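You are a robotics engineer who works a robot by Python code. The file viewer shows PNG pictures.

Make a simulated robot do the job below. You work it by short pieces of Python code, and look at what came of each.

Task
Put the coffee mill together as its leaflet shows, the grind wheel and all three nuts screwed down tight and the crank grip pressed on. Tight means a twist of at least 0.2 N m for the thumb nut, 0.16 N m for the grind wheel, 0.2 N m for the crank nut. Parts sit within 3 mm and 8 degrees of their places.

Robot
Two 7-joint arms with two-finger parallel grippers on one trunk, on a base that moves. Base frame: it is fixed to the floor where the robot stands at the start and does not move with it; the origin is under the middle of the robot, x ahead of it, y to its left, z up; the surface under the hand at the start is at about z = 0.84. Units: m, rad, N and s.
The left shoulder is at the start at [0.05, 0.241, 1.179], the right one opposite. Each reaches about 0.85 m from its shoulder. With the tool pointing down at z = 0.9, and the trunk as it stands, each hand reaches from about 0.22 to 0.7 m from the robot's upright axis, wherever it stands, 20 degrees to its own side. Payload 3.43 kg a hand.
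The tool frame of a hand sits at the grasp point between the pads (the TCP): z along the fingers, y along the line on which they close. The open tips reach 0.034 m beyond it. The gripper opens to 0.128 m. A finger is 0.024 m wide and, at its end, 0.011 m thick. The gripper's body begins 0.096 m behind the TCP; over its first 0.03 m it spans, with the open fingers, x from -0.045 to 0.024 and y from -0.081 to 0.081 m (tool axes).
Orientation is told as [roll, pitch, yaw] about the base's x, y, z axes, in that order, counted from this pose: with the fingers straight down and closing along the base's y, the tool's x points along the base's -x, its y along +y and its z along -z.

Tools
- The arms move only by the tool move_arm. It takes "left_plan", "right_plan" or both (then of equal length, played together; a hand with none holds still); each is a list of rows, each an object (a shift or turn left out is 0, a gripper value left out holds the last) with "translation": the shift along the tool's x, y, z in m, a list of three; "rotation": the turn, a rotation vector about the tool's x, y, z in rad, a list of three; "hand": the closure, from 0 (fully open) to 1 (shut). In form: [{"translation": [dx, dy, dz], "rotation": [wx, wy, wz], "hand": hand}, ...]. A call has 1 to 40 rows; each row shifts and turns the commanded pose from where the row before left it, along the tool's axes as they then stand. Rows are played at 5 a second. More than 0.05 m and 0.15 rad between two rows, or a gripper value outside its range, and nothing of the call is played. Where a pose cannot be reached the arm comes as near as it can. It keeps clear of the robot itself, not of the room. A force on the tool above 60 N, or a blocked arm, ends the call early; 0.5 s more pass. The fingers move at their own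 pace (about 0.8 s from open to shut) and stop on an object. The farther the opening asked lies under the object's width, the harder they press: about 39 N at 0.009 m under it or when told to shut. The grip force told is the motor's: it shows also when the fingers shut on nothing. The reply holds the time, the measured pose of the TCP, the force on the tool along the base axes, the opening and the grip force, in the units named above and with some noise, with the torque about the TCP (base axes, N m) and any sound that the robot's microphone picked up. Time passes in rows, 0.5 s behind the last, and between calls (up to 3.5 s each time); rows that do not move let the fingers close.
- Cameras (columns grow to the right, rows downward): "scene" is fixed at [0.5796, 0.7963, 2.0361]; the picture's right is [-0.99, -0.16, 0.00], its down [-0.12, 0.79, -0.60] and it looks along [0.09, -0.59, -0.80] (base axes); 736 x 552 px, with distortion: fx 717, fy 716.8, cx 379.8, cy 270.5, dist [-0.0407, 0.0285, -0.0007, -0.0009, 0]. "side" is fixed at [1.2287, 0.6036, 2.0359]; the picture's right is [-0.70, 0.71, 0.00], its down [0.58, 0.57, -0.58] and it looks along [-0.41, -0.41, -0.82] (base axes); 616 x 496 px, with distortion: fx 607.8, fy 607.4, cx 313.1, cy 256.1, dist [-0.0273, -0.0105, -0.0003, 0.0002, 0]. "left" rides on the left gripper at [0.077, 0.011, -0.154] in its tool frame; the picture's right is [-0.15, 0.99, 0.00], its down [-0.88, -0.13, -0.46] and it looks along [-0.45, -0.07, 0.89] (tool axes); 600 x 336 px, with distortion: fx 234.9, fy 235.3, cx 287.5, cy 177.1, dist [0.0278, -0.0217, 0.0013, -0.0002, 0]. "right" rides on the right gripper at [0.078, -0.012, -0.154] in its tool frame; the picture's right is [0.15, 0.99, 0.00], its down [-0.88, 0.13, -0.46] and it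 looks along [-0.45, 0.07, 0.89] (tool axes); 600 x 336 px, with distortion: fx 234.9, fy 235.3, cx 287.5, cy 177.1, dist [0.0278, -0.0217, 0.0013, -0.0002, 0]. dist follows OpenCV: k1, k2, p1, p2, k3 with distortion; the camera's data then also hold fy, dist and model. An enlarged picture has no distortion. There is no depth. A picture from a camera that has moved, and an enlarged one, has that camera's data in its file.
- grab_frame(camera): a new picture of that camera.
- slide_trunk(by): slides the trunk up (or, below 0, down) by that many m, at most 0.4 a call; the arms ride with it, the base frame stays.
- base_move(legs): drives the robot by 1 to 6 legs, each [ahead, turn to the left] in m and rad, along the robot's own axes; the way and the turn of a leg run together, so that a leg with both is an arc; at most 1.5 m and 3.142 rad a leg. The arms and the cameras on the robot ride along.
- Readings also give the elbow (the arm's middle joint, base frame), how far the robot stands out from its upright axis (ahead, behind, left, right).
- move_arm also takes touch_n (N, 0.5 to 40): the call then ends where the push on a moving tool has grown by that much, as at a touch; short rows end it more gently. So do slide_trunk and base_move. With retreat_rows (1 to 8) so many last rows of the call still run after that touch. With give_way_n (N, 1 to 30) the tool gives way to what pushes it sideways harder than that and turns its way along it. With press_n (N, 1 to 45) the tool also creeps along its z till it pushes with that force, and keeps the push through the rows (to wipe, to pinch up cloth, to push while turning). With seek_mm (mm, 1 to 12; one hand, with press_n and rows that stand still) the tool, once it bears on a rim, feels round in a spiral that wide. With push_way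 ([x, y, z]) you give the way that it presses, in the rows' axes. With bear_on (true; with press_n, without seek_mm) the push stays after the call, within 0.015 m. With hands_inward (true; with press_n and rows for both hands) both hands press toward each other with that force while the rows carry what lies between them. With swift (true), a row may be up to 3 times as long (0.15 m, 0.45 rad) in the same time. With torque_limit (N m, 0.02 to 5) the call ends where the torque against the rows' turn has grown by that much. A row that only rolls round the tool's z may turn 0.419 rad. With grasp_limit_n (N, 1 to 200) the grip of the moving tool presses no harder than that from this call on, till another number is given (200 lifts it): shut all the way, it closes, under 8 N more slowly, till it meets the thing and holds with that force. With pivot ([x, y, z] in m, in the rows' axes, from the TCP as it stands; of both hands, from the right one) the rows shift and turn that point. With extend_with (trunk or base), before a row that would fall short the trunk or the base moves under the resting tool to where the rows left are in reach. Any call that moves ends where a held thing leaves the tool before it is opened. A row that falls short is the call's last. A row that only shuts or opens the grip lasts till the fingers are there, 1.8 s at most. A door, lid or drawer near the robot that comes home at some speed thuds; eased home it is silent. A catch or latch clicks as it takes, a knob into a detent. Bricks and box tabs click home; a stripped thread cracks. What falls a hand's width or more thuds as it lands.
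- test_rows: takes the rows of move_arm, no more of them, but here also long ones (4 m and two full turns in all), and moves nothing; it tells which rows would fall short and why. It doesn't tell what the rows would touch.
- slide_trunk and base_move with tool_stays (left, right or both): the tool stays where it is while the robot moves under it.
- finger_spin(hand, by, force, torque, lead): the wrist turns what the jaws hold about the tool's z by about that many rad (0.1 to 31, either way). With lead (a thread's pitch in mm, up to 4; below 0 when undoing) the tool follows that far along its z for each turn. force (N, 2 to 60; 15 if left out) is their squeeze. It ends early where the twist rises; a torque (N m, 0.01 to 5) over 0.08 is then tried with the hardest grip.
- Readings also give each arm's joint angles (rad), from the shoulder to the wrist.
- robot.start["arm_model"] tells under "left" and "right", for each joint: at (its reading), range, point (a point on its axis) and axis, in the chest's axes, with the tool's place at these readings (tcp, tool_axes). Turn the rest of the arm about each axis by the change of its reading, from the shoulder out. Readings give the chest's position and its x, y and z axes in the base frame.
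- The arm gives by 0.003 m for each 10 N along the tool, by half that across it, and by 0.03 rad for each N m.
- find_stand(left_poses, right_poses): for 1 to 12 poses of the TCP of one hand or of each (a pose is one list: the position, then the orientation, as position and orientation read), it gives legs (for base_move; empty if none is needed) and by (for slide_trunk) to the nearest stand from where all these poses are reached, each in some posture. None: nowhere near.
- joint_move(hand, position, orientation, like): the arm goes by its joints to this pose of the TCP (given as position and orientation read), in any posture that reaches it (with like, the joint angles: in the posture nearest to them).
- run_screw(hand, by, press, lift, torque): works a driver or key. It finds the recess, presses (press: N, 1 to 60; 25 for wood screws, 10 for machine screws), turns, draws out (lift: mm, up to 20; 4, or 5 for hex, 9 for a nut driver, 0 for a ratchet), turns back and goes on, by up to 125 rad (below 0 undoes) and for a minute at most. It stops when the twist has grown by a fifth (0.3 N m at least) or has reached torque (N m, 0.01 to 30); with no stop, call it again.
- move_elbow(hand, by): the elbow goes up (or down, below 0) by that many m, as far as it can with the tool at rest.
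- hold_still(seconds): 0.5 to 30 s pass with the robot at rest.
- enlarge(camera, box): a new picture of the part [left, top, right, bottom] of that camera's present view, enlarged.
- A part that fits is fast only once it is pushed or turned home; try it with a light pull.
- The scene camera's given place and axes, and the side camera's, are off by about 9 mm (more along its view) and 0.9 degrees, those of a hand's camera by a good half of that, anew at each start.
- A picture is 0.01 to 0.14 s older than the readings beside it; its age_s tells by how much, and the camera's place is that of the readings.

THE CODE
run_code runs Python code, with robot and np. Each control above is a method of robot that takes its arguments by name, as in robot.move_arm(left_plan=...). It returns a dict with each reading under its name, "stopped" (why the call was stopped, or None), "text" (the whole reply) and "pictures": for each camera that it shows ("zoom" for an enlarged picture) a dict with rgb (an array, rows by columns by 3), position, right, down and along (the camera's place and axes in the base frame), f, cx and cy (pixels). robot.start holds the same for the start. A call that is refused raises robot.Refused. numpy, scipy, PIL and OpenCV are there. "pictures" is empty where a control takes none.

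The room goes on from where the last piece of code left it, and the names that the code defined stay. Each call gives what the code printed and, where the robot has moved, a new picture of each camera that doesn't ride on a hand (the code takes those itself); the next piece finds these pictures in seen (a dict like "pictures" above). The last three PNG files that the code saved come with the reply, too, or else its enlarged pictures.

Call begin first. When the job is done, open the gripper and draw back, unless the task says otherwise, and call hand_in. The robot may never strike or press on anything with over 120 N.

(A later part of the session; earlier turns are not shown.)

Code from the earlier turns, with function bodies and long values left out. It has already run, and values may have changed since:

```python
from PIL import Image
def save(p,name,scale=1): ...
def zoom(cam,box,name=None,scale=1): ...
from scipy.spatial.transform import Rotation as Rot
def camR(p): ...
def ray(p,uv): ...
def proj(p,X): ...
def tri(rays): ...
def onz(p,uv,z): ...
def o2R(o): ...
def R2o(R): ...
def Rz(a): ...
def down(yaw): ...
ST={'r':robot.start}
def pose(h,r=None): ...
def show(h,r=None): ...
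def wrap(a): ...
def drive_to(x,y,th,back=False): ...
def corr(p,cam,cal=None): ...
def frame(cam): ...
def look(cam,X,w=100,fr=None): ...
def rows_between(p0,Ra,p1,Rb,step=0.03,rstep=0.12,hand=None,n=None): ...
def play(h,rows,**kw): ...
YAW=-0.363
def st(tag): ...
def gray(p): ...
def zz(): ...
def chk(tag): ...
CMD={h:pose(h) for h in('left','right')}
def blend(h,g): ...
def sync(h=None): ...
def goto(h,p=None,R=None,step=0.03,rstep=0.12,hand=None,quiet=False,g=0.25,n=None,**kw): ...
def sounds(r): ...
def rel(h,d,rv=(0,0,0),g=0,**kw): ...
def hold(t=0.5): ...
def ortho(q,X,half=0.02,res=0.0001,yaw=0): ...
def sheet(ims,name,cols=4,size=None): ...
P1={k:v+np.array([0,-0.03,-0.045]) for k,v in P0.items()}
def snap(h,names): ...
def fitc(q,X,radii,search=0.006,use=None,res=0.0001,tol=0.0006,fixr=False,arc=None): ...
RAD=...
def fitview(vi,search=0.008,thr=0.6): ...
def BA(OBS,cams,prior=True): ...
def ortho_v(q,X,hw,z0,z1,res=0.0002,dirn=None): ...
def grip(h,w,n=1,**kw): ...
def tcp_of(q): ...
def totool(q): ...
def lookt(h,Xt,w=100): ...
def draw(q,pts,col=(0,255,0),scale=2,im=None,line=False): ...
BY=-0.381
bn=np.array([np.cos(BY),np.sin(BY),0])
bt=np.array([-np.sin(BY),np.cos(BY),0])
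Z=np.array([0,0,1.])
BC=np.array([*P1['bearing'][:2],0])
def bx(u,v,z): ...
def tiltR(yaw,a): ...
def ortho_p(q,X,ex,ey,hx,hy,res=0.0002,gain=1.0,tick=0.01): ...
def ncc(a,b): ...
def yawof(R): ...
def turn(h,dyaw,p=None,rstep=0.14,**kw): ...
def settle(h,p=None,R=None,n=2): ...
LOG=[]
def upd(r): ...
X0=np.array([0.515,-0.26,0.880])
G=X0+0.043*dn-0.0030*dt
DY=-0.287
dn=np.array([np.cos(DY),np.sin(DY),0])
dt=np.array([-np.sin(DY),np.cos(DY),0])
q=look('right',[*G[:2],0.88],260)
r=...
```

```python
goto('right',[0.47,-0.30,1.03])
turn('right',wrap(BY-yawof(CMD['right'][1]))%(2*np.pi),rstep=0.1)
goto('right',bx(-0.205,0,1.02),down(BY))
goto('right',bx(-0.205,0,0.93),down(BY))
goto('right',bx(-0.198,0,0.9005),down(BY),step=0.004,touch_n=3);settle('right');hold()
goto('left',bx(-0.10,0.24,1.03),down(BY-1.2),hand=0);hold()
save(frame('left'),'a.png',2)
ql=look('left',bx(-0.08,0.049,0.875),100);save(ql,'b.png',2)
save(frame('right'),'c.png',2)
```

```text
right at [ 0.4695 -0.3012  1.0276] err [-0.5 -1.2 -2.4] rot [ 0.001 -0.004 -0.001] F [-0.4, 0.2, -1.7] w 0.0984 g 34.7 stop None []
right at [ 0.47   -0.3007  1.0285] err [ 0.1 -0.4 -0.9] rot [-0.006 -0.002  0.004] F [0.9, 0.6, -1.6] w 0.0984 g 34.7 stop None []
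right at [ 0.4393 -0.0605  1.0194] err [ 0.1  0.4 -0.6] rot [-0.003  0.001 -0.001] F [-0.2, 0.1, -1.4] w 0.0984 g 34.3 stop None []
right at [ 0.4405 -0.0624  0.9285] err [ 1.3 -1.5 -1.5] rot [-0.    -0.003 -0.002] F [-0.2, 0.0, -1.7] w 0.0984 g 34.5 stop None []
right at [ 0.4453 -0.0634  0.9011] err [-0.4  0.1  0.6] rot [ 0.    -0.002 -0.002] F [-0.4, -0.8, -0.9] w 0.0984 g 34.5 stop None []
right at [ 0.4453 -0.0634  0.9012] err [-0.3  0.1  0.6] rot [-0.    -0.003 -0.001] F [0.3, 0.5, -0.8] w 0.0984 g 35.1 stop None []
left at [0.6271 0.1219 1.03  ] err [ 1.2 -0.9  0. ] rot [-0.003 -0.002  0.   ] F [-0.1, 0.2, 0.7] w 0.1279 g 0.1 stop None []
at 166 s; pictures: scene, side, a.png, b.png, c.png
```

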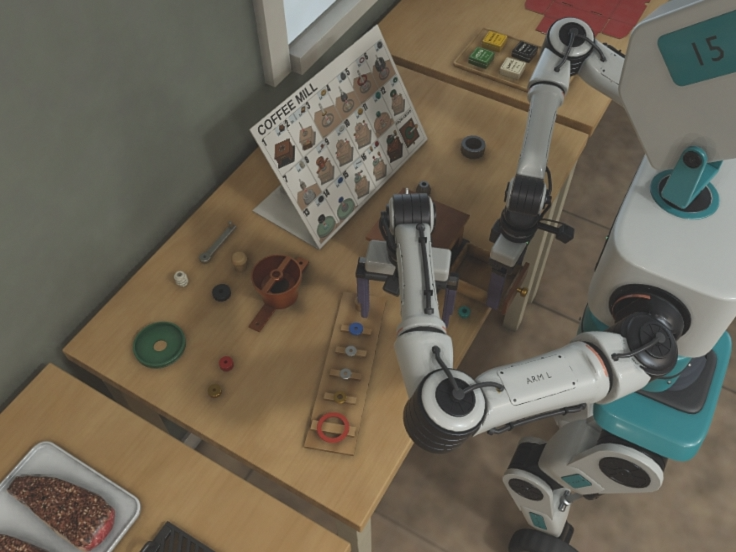

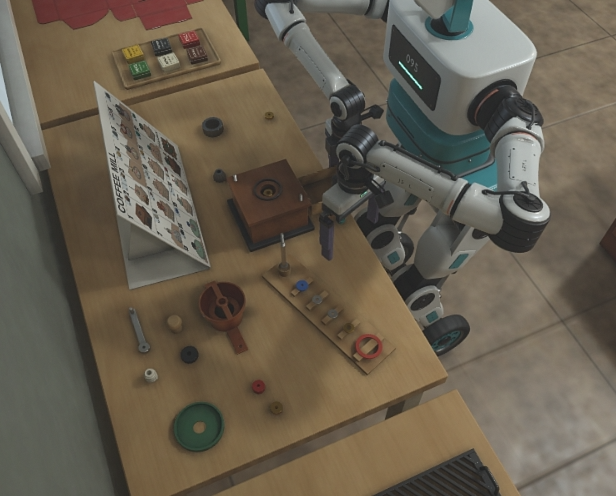

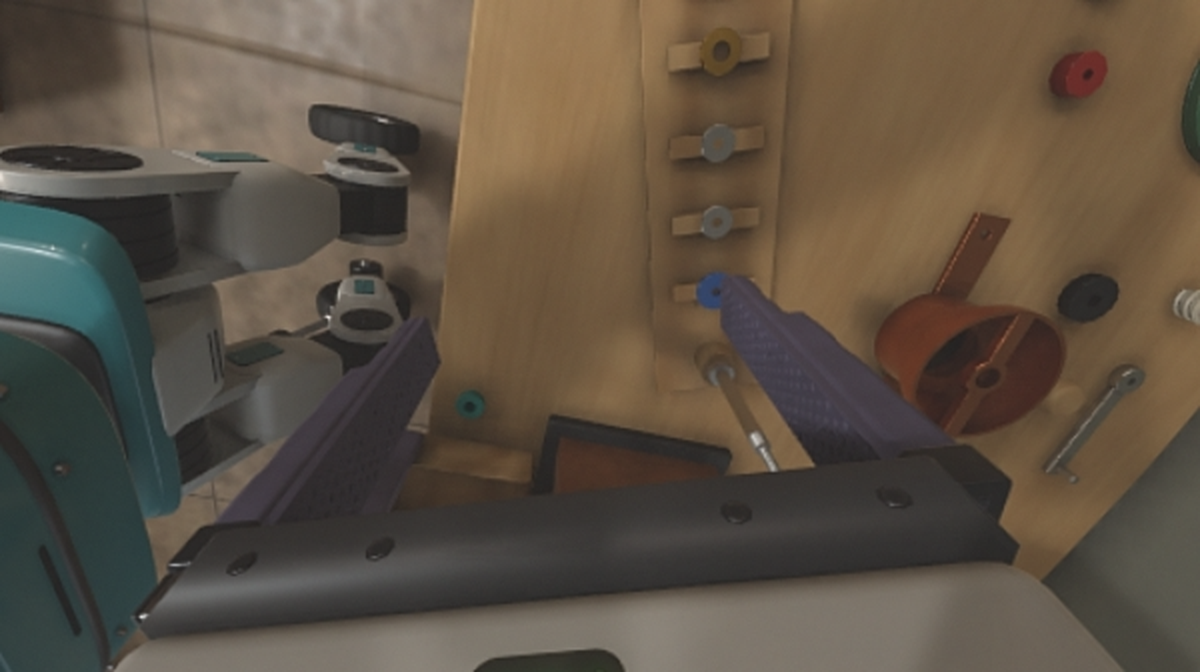

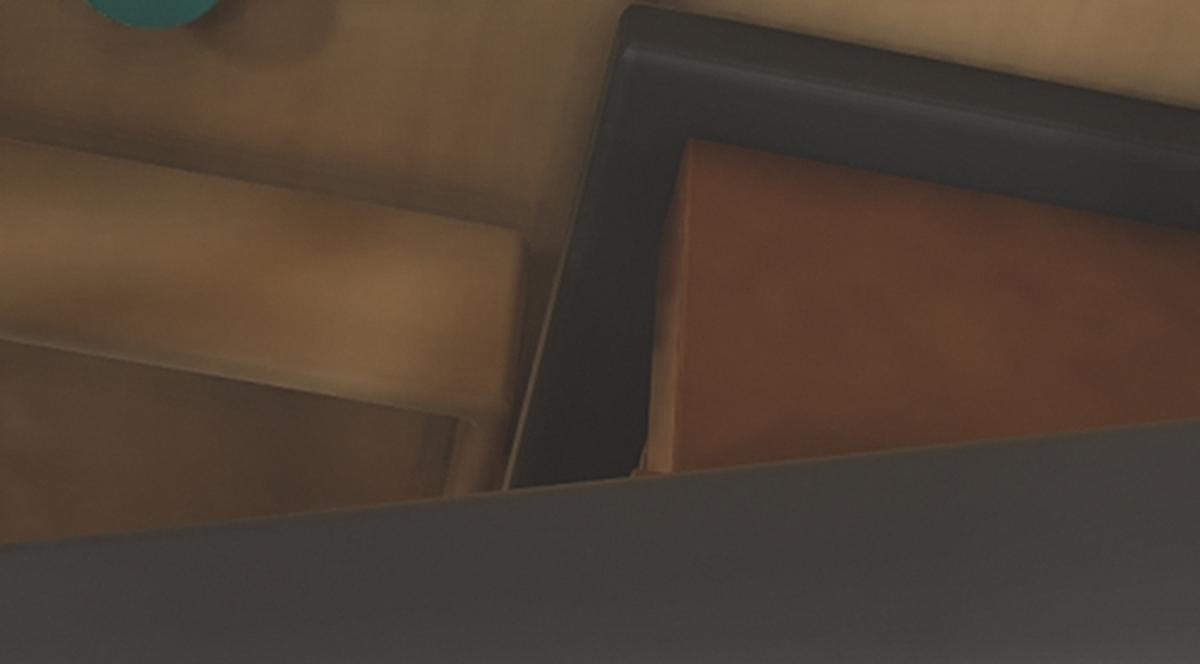

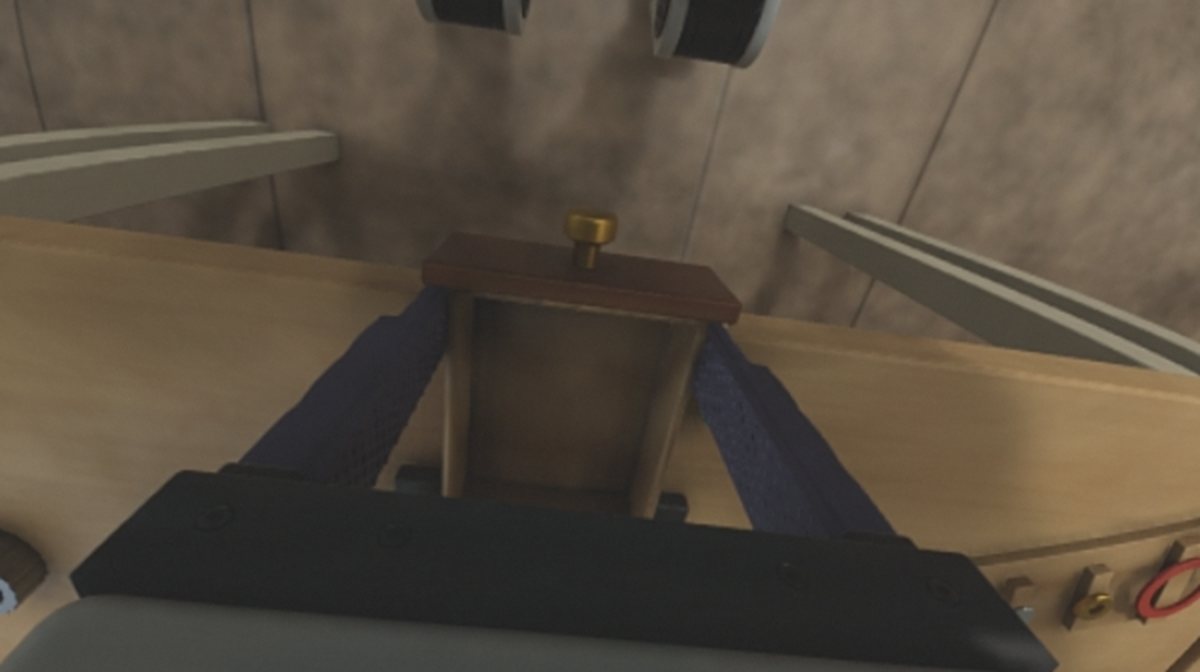

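```python
goto('left',bx(-0.12,0.19,1.05),down(BY-1.2),quiet=True);hold()
ql=look('left',bx(-0.09,0.049,0.875),100)
qr=look('right',bx(-0.11,0,0.86),200)
a=ortho_p(ql,bx(-0.09,0.0492,0.875),-bn,Z,0.06,0.04,0.00015,gain=1.6)
b=ortho_p(qr,bx(-0.11,0,0.854),-bt,bn,0.10,0.04,0.00015,gain=2)
c=ortho_p(qr,bx(-0.15,0,0.893),-bt,bn,0.10,0.04,0.00015,gain=2)
sheet([a,b,c],'a.png',1)
```

```text
at 167 s; pictures: scene, side, a.png
```

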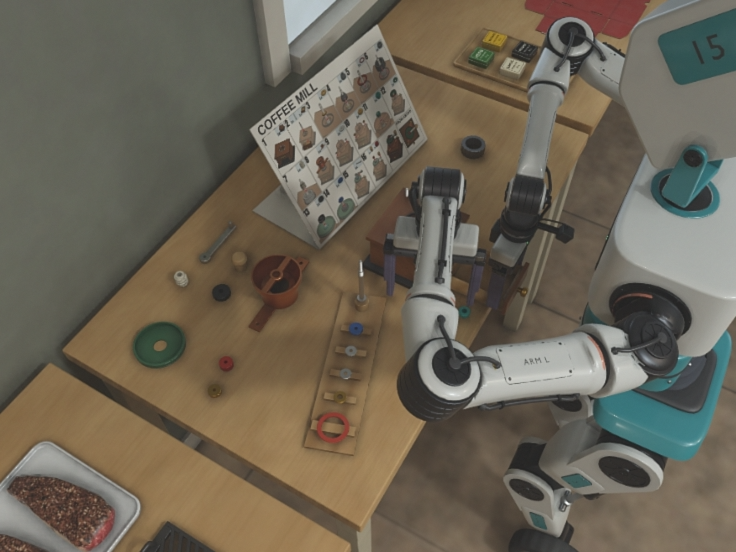

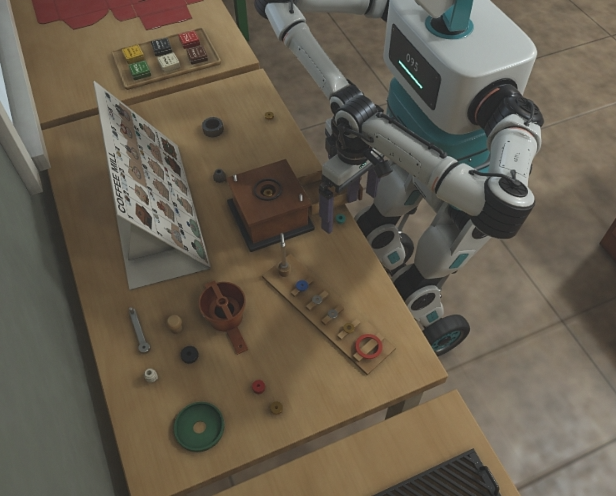

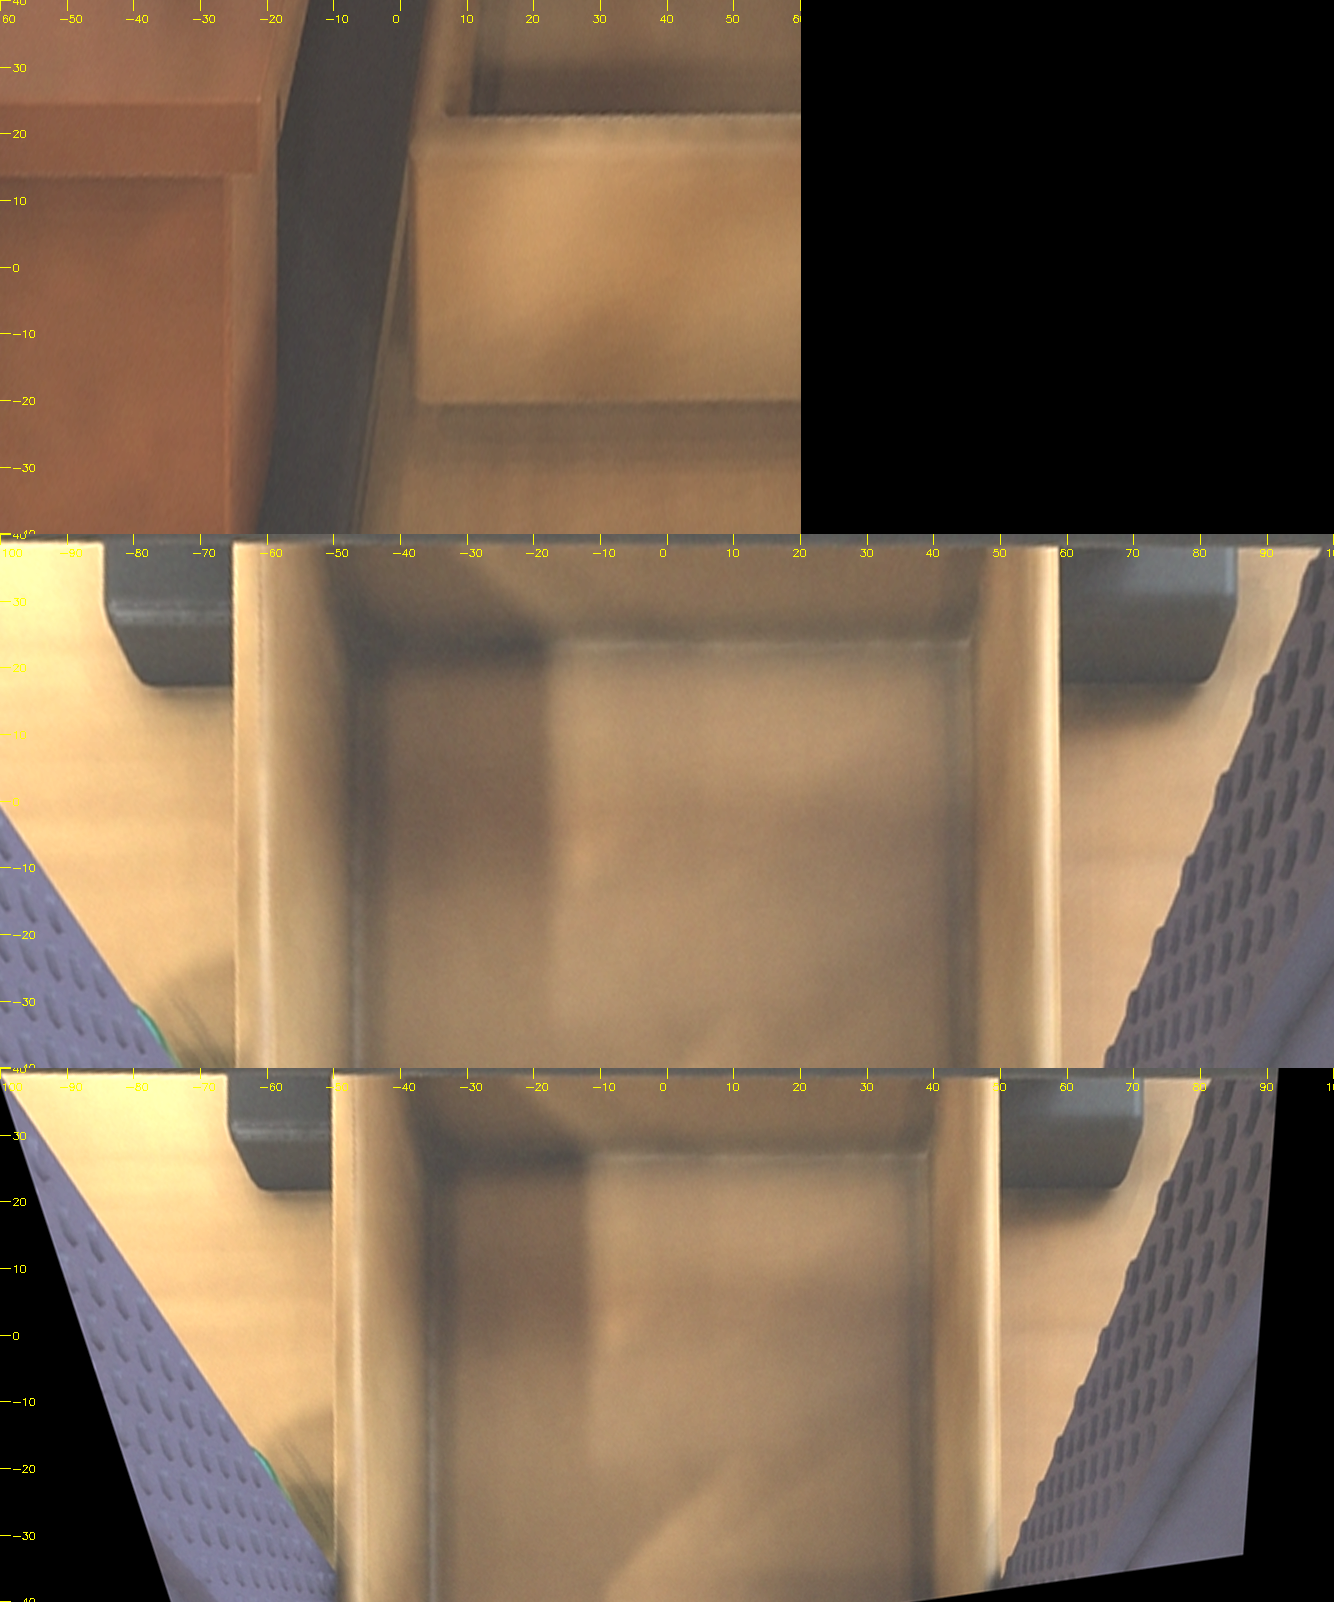

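```python
goto('left',[0.62,0.24,1.10],down(YAW),quiet=True)
r=rel('right',0.035*bn-0.0005*bt,step=0.003,touch_n=4)
if not r['stopped']:
    hold(1);print(ST['r']['right_mean force'])
    r=rel('right',0.058*bn,step=0.004,touch_n=5)
hold(1);print(ST['r']['right_mean force'],ST['r']['right_torque'])
save(frame('right'),'c.png',2)
def chkbox():
    f=fitc(look('side',P1['bearing'],100),P1['bearing'],RAD['bearing'],use=[0],search=0.008);print('box',np.round((f['X']-P1['bearing'])*1000,1),round(f['good'],2))
chkbox()
```

```text
right at [ 0.4676 -0.0725  0.9009] err [-10.2   4.5   0.1] rot [0.003 0.008 0.007] F [-1.1, 0.7, -0.5] w 0.0984 g 34.2 stop stopped in row 11 (right hand): the force on the tool changed by as much as was asked; the commanded pose now lies on the row's line, as far along as the tool got []
[0.13, 0.39, -1.48] [0.03, 0.02, 0.0]
box [0.  0.1 0. ] 0.99
at 173 s; pictures: scene, side, c.png
```

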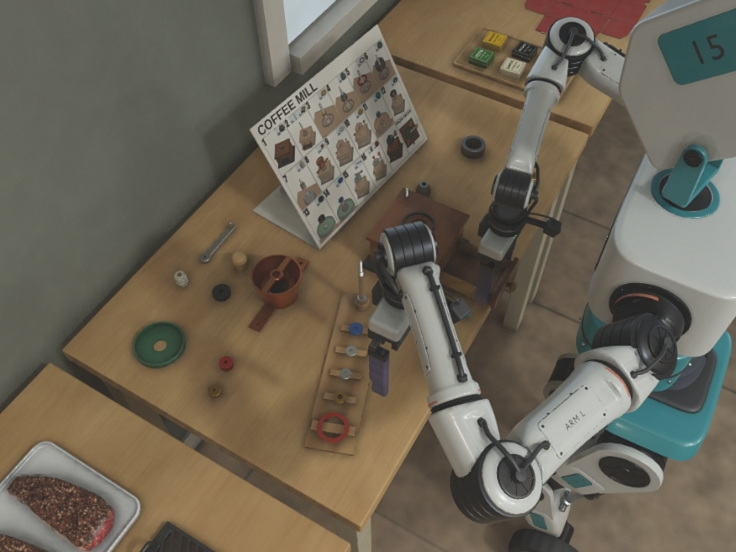

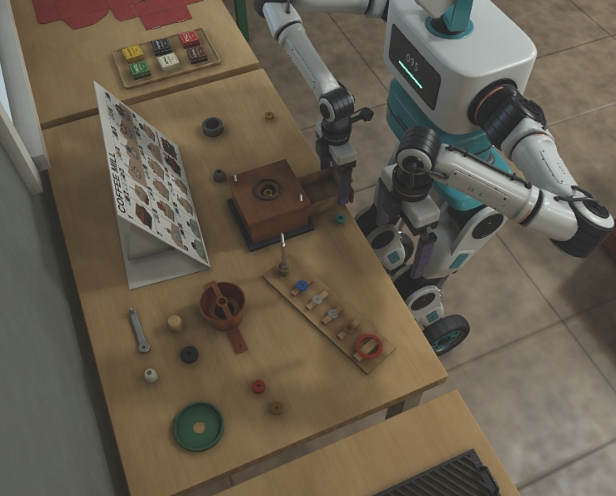

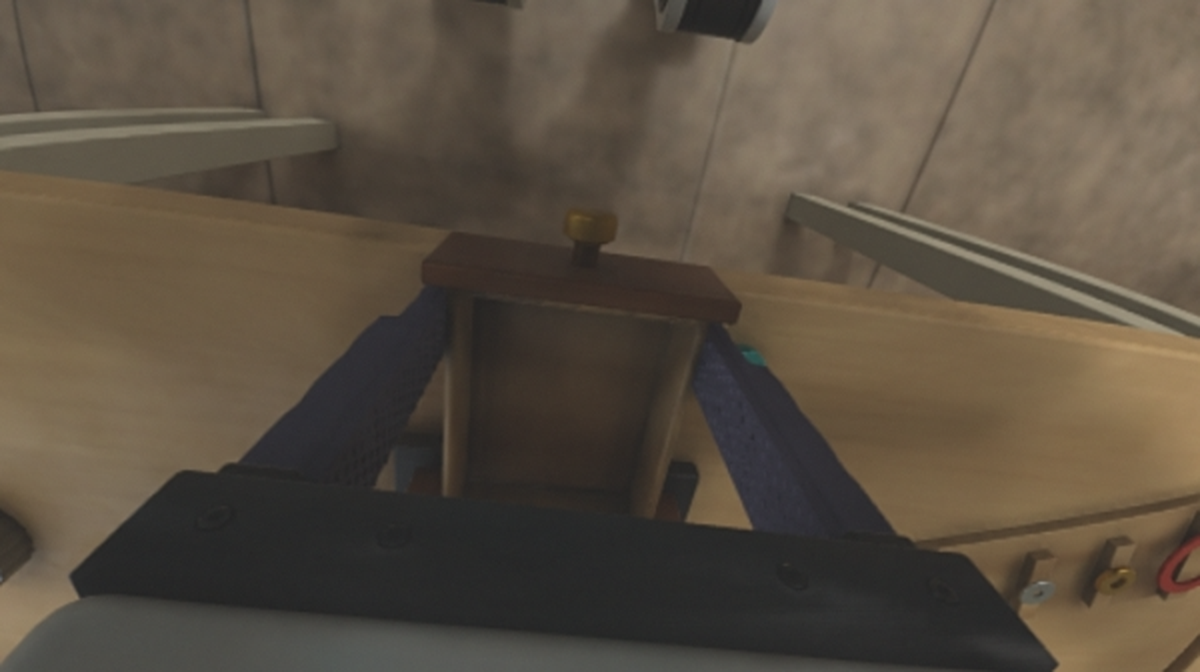

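```python
goto('left',bx(-0.12,0.19,1.05),down(BY-1.2),quiet=True);hold()
ql=look('left',bx(-0.09,0.049,0.875),100)
qr=look('right',bx(-0.09,0,0.86),200)
a=ortho_p(ql,bx(-0.09,0.0492,0.875),-bn,Z,0.06,0.04,0.00015,gain=1.6)
b=ortho_p(qr,bx(-0.09,0,0.854),-bt,bn,0.10,0.04,0.00015,gain=2)
c=ortho_p(qr,bx(-0.13,0,0.893),-bt,bn,0.10,0.04,0.00015,gain=2)
sheet([a,b,c],'a.png',1);save(ql,'b.png',2);print(LOG[-5])
```

```text
clock: 169.7
left_position: [0.6195, 0.2408, 1.099]
left_orientation: [0.001, 0.0, -0.362]
left_contact_force: [-0.3, 0.2, 0.3]
left_torque: [0.0, -0.01, 0.03]
left_width: 0.1279
left_finger_force: 0.1
left_joint angles: [2.154, 1.271, -1.707, 2.007, 1.913, -1.876, 0.775]
left_elbow: [0.4831, 0.4901, 1.2365]
right_position: [0.4452, -0.0634, 0.9009]
right_orientation: [0.001, -0.003, -0.383]
right_contact_force: [-0.3, -0.1, -0.7]
right_torque: [0.05, 0.04, 0.02]
right_width: 0.0984
right_finger_force: 34.7
right_joint angles: [1.815, 0.173, -1.925, 2.051, -1.494, 1.187, -1.297]
right_elbow: [0.3908, -0.337, 1.2476]
left joints allow a turn about the tool's z of: [3.665, -2.269]
trunk travel left (down, up): [-0.351, 0.05]
robot x, y, heading: [0.1616, 0.0425, -0.361]
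stands out: [0.411, 0.28, 0.595, 0.342]
chest position: [0.1626, 0.0432, 1.181]
chest axes: [[0.9369, -0.3495, -0.0002], [0.3495, 0.9369, 0.0001], [0.0001, -0.0002, 1.0]]
at 176 s; pictures: scene, side, a.png, b.png
```

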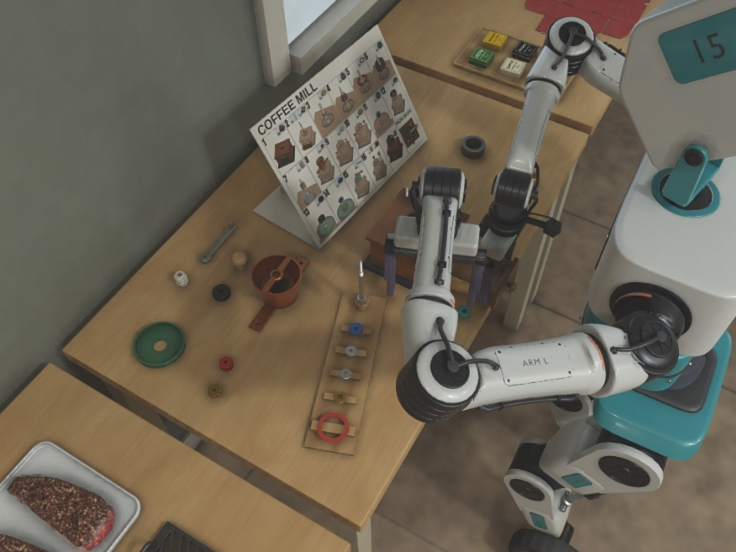

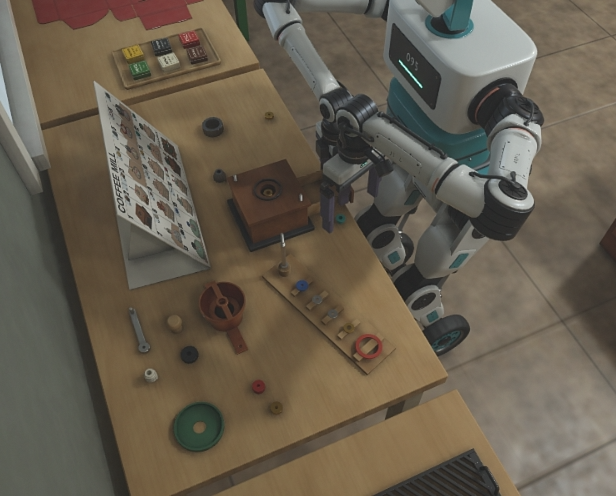

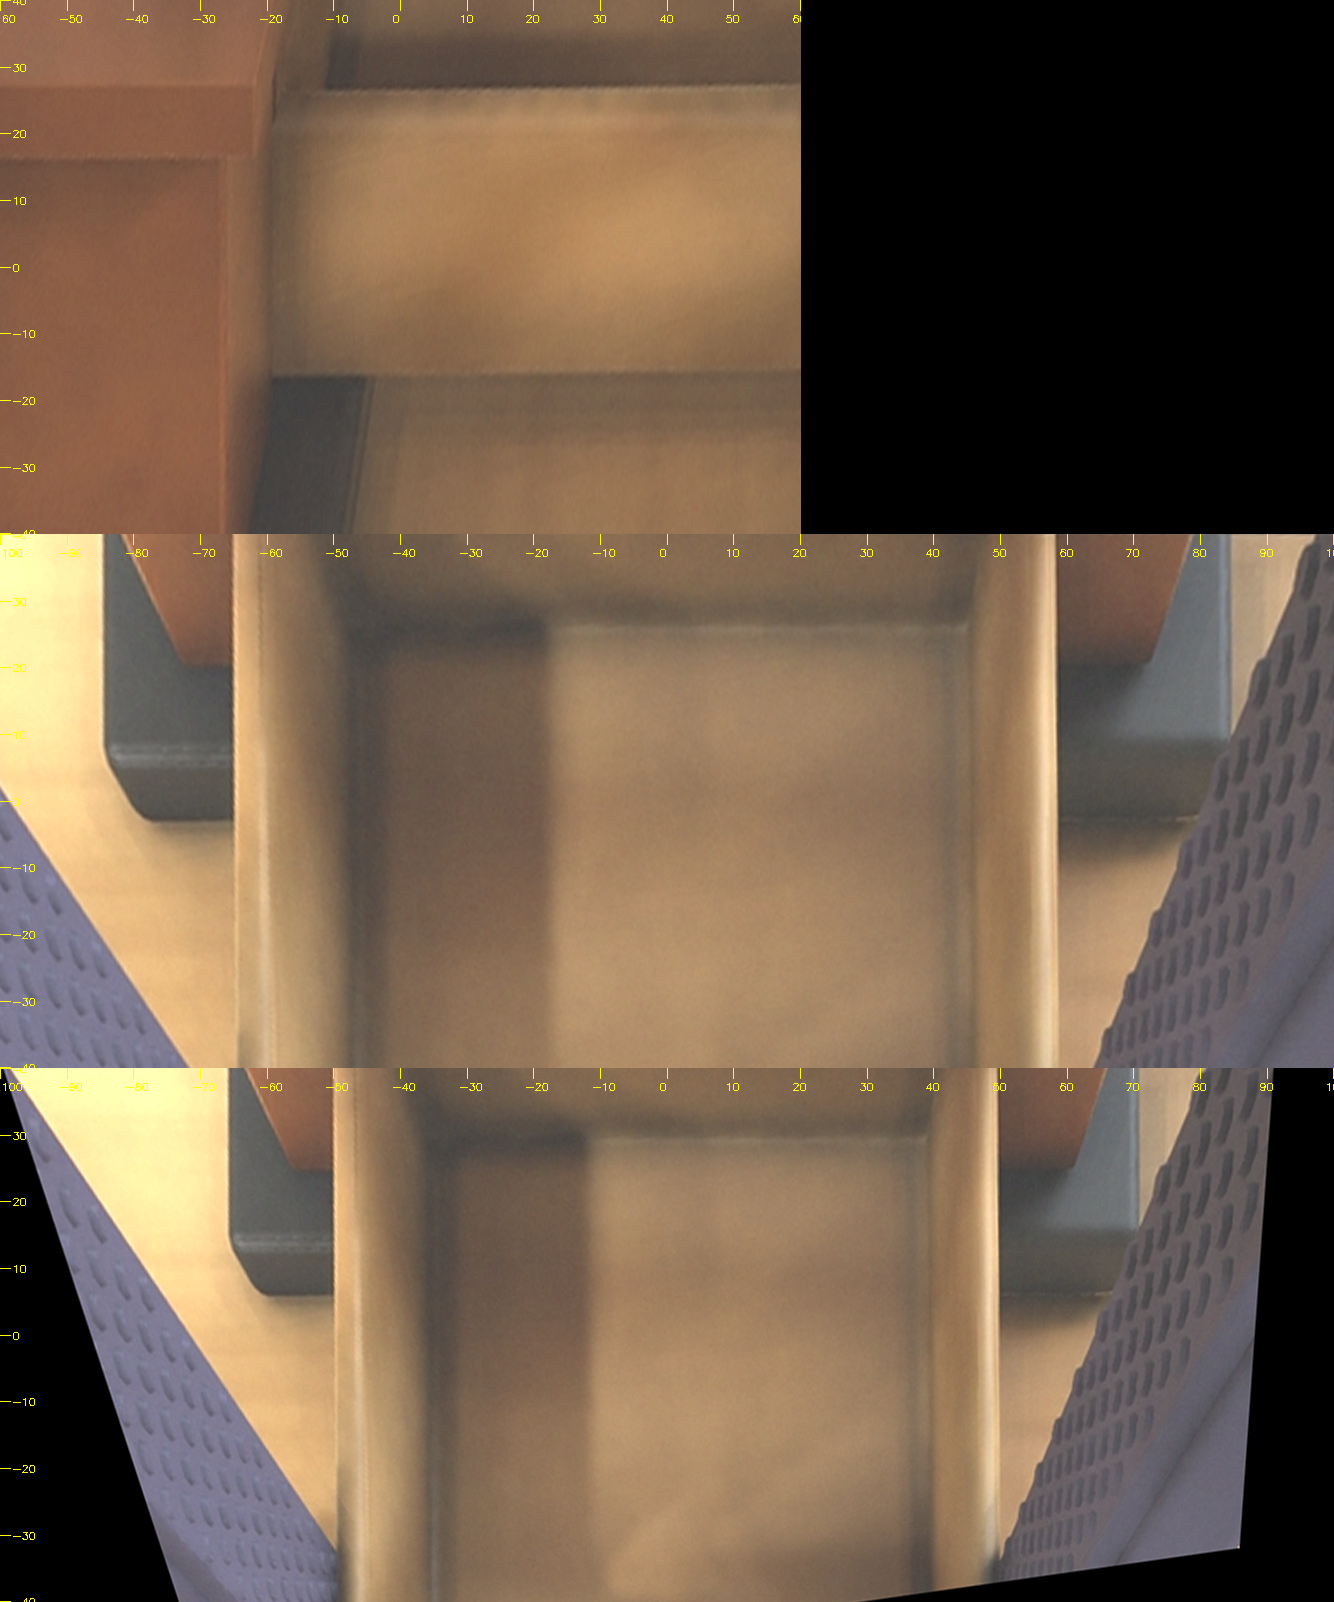

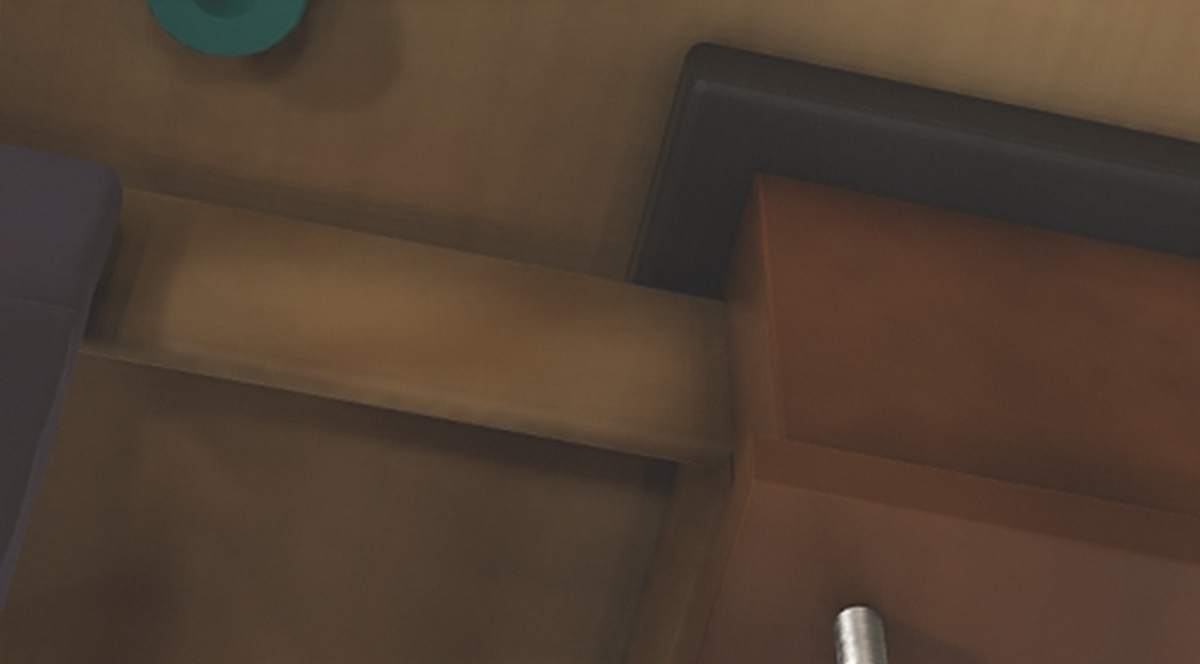

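```python
goto('left',[0.62,0.24,1.10],down(YAW),quiet=True)
rel('right',-0.003*bn)
r=rel('right',[0,0,-0.002],step=0.0005,touch_n=2)
hold(1);print(ST['r']['right_mean force'],ST['r']['right_torque'])
r=rel('right',0.02*bn,step=0.003,touch_n=5)
hold(1);print(ST['r']['right_mean force'],ST['r']['right_torque'])
if not r['stopped']:
    u=(CMD['right'][0]-BC)@bn
    r=rel('right',(-0.104-u)*bn,step=0.004,touch_n=6)
    hold(1);print(ST['r']['right_mean force'],ST['r']['right_torque'])
print((CMD['right'][0]-BC)@bn);chkbox()
```

```text
right at [ 0.4643 -0.0714  0.9038] err [-0.5 -0.   2.9] rot [-0.001 -0.007 -0.007] F [-0.3, -0.1, -1.6] w 0.0984 g 34.6 stop None []
right at [ 0.4645 -0.0716  0.9012] err [-0.3 -0.2  2.3] rot [-0.001 -0.008 -0.007] F [-1.0, -0.6, -1.5] w 0.0984 g 34.7 stop stopped in row 3 (right hand): the force on the tool changed by as much as was asked; the commanded pose now lies on the row's line, as far along as the tool got []
[-0.38, 0.06, -0.94] [-0.05, 0.02, -0.02]
right at [ 0.4842 -0.0786  0.8999] err [ 1.1  0.4 -1.3] rot [-0.002  0.001 -0.002] F [-0.5, 0.3, -0.9] w 0.0984 g 34.6 stop None []
[-0.22, -0.64, -0.65] [-0.04, 0.0, -0.02]
right at [ 0.5312 -0.0992  0.9006] err [-1.5 -0.3 -0.6] rot [-0.002  0.001 -0.002] F [-0.1, -0.8, 0.7] w 0.0984 g 34.0 stop None []
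[-0.55, 0.12, -0.36] [0.01, 0.07, -0.03]
-0.104
box [0.  0.1 0. ] 0.92
at 189 s; pictures: scene, side, 570_zoom.png
```

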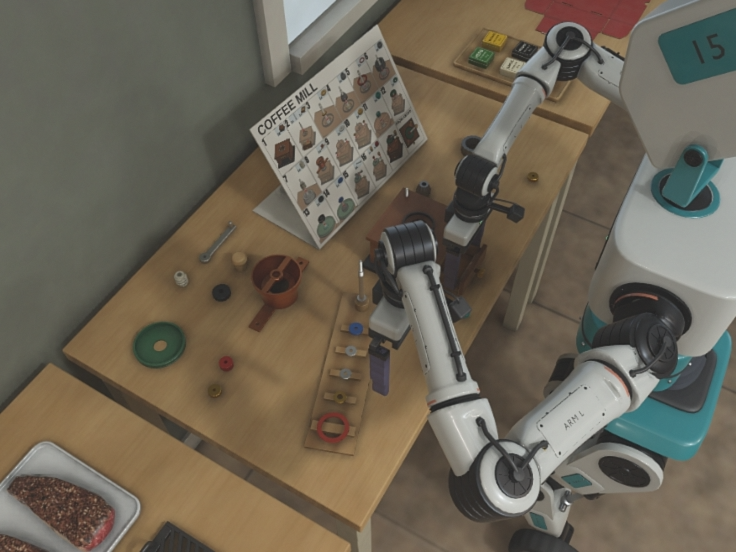

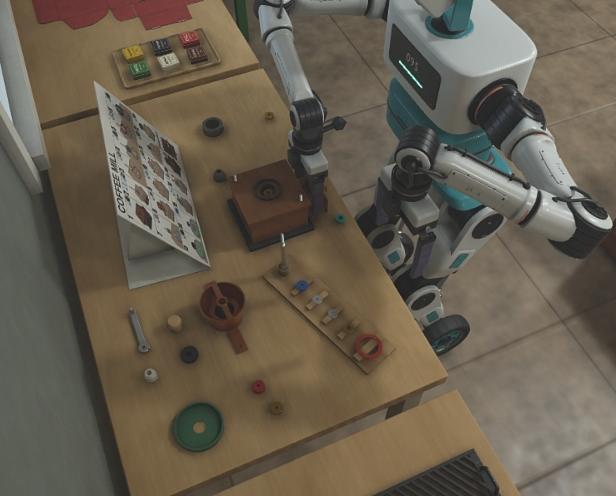

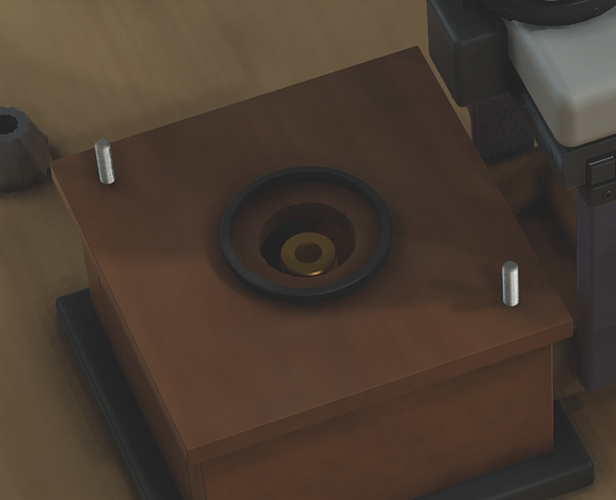

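```python
def goto(h,p=None,R=None,step=0.03,rstep=0.12,hand=None,quiet=False,g=0.25,n=None,**kw):
    p0,Ra=CMD[h]; p=p0 if p is None else np.array(p,float); R=Ra if R is None else R
    r=play(h,rows_between(p0,Ra,p,R,step,rstep,hand,n),**kw)
    p1,R1=pose(h); CMD[h]=(p,R)
    if r['stopped']:
        L=np.linalg.norm(p-p0)
        if "row's line" in r['stopped'] and L>1e-4 and np.linalg.norm(Rot.from_matrix(R@Ra.T).as_rotvec())<0.01:
            d=(p-p0)/L;CMD[h]=(p0+d*(d@(p1-p0)),R);blend(h,0)
        else: sync(h)
    else: blend(h,g)
    if not quiet or r['stopped'] or np.linalg.norm(p1-p)>0.004: print(h,'at',p1,'err',np.round((p1-p)*1000,1),'rot',np.round(Rot.from_matrix(R1@R.T).as_rotvec(),3),'F',r[h+'_contact_force'],'w',r[h+'_width'],'g',r[h+'_finger_force'],'stop',(r['stopped'] or '')[:75],extra(r))
    return r
def extra(r):
    std=('clock','left_','right_','trunk travel','robot x','stands out','chest','left joints allow','right joints allow','stopped in row')
    return [l for l in r['text'].split('\n') if not l.startswith(std)]
def mf(h,t=1):
    r=hold(t);print(h,'mean F',r[h+'_mean force'],'T',r[h+'_torque'],extra(r));return np.array(r[h+'_mean force'])
grip('right',0.112);hold()
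rel('right',[0,0,0.05],step=0.01)
goto('right',bx(-0.185,0,0.95),down(BY));grip('right',0.0,grasp_limit_n=20)
goto('right',bx(-0.185,0,0.897),step=0.005,touch_n=4)
save(frame('right'),'c.png',2)
r=goto('right',bx(-0.124,0,0.897),step=0.004,touch_n=6)
r=goto('right',bx(-0.108,0,0.897),step=0.0015,touch_n=5)
print((CMD['right'][0]-BC)@bn);mf('right');chkbox()
rel('right',-0.02*bn)
goto('right',bx(-0.15,0,0.96),tiltR(BY,0.4),hand=0);hold()
q=look('right',bx(-0.07,0,0.885),200);save(q,'a.png',2)
```

```text
right at [ 0.5328 -0.0997  0.9494] err [ 0.1 -0.8 -1.8] rot [0.    0.001 0.002] F [-0.6, 0.3, 0.0] w 0.1122 g 0.1 stop  []
right at [ 0.4577 -0.0685  0.9488] err [-0.  -0.1 -1.2] rot [-0.001 -0.004 -0.004] F [0.3, -0.8, 0.0] w 0.1122 g 0.1 stop  []
right at [ 0.4579 -0.0683  0.8972] err [0.2 0.1 0.2] rot [ 0.     0.006 -0.001] F [-0.3, -0.2, 0.5] w 0.0003 g 29.8 stop  []
right at [ 0.515  -0.091   0.8971] err [0.6 0.  0.1] rot [ 0.001  0.007 -0.002] F [-1.2, 1.1, -0.4] w 0.0003 g 30.7 stop  []
right at [ 0.5244 -0.095   0.8959] err [-4.8  2.  -1.1] rot [ 0.001  0.004 -0.001] F [-0.8, 0.2, 0.6] w 0.0003 g 30.4 stop stopped in row 11 (right hand): the force on the tool changed by as much as []
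-0.11320927400772177
right mean F [-0.38, 0.14, 0.04] T [0.01, -0.01, 0.02] []
box [0.  0.1 0. ] 0.93
right at [ 0.5063 -0.0885  0.8966] err [ 0.5 -0.9 -0.4] rot [ 0.     0.002 -0.001] F [-0.1, 0.2, -0.1] w 0.0003 g 30.5 stop  []
right at [ 0.4911 -0.0822  0.9595] err [ 0.9 -0.8 -0.5] rot [ 0.006 -0.001  0.005] F [0.6, -0.1, -0.2] w 0.1279 g 0.1 stop  []
at 210 s; pictures: scene, side, c.png, a.png
```

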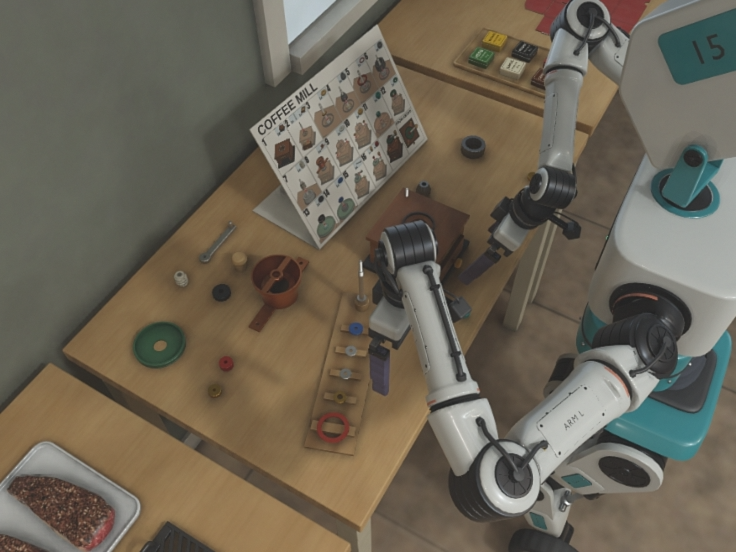

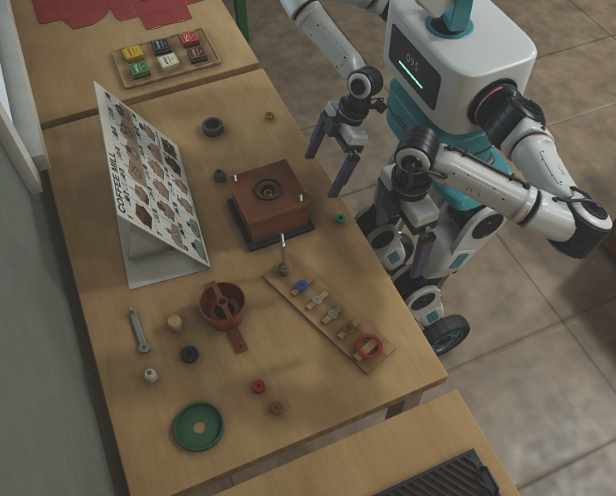

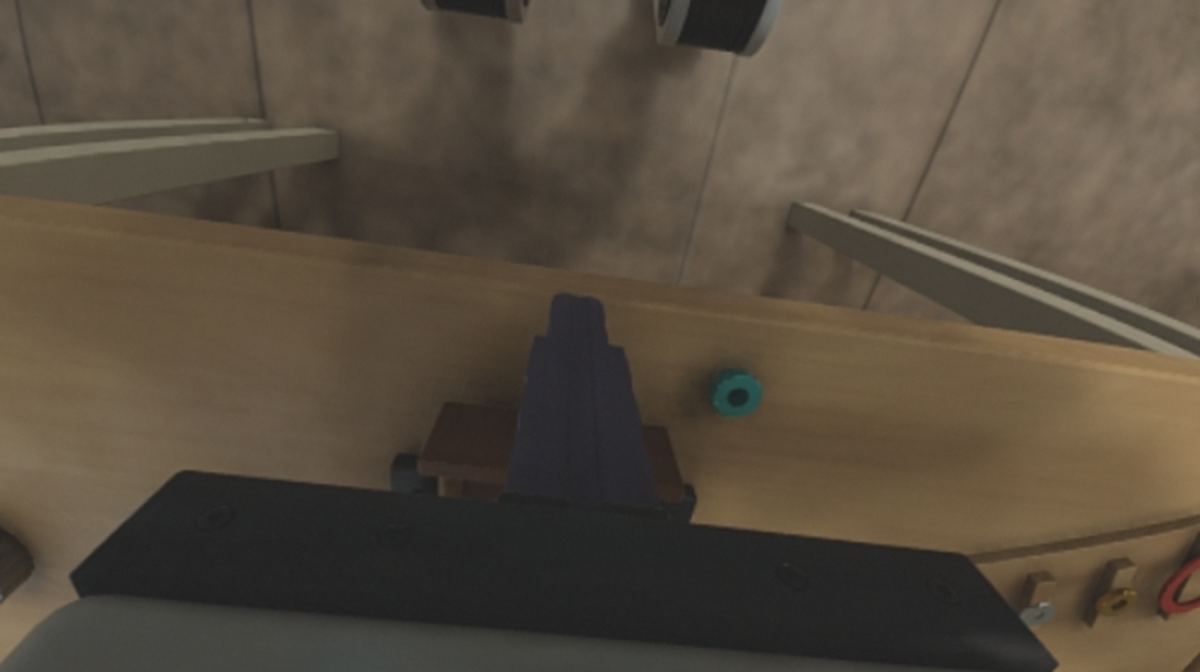

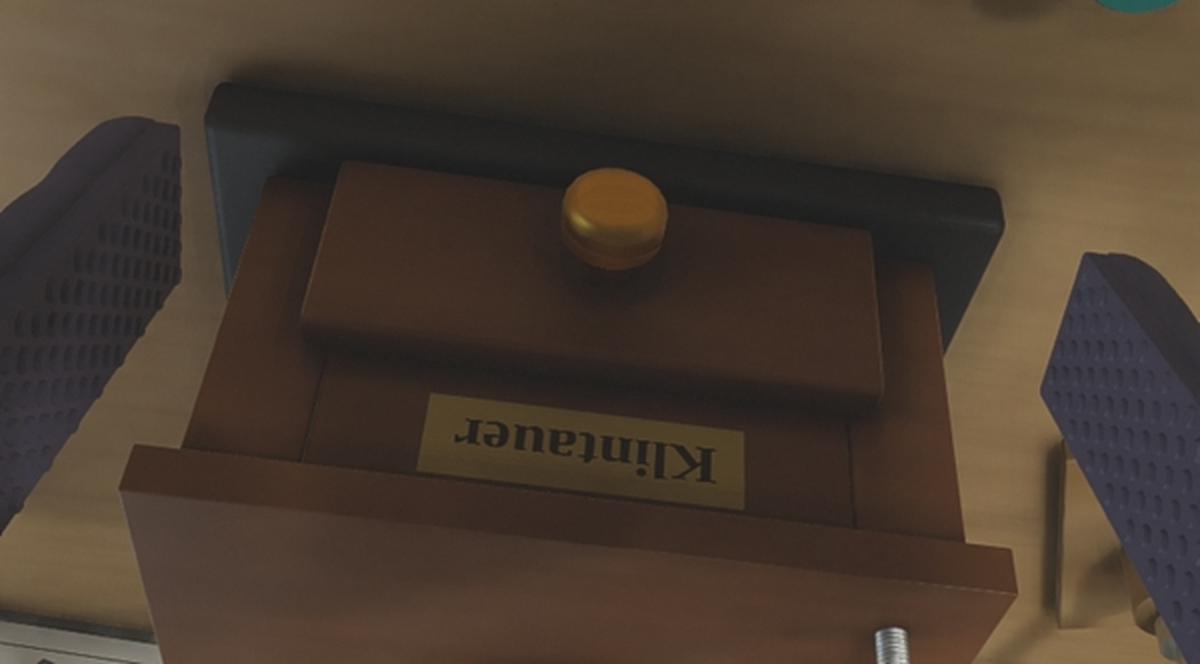

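```python
goto('right',[0.47,-0.27,1.08],down(YAW),quiet=True)
def multi(X,radii,cams,use=None,search=0.004,**kw):
    fs=[]
    for c in cams:
        q=look(c,X,120 if c=='scene' else 100)
        if q is None: continue
        f=fitc(q,X,radii,search=search,use=use,**kw);fs.append(f);print(' ',c,f['X'],np.round(f['r']*1000,2),round(f['good'],2))
    return fs
def trif(fs,thr=0.4):
    X,e=tri([ray(f['q'],f['uv']) for f in fs if f['good']>thr]);print('  tri',X,np.round(np.array(e)*1000,2));return X
Xs=P1['spindletop'].copy()
fs=multi([*Xs[:2],0.880],[0.009],['scene','side']);Xcol=trif(fs)
fs2=multi(Xs,[0.002],['scene','side'],search=0.0015,tol=0.0004);Xtop=trif(fs2)
grip('left',0.04)
goto('left',[*Xs[:2],1.06],down(YAW));hold()
fs3=multi(Xcol,[0.009],['left']);fs4=multi(Xtop,[0.002],['left'],search=0.002,tol=0.0004)
sheet([f['vis'] for f in fs+fs3+fs2+fs4],'a.png',3,size=(400,400))
save(frame('left'),'b.png',2)
```

```text
scene [0.7231 0.0117 0.88  ] [9.04] 0.7
  side [0.7221 0.0121 0.88  ] [8.97] 0.71
  tri [0.7228 0.0129 0.8817] [0.03 0.03]
  scene [0.723  0.0118 0.9987] [2.01] 1.0
  side [0.7223 0.0121 0.9987] [2.01] 0.63
  tri [0.7228 0.0127 0.9998] [0.05 0.05]
left at [0.7203 0.0112 1.0603] err [-2.3 -0.9  0.3] rot [0.003 0.003 0.001] F [0.2, -0.5, 0.2] w 0.0393 g 0.2 stop  []
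  left [0.7239 0.0128 0.8817] [9.] 0.82
  left [0.7235 0.0128 0.9998] [2.01] 0.69
at 216 s; pictures: scene, side, a.png, b.png
```

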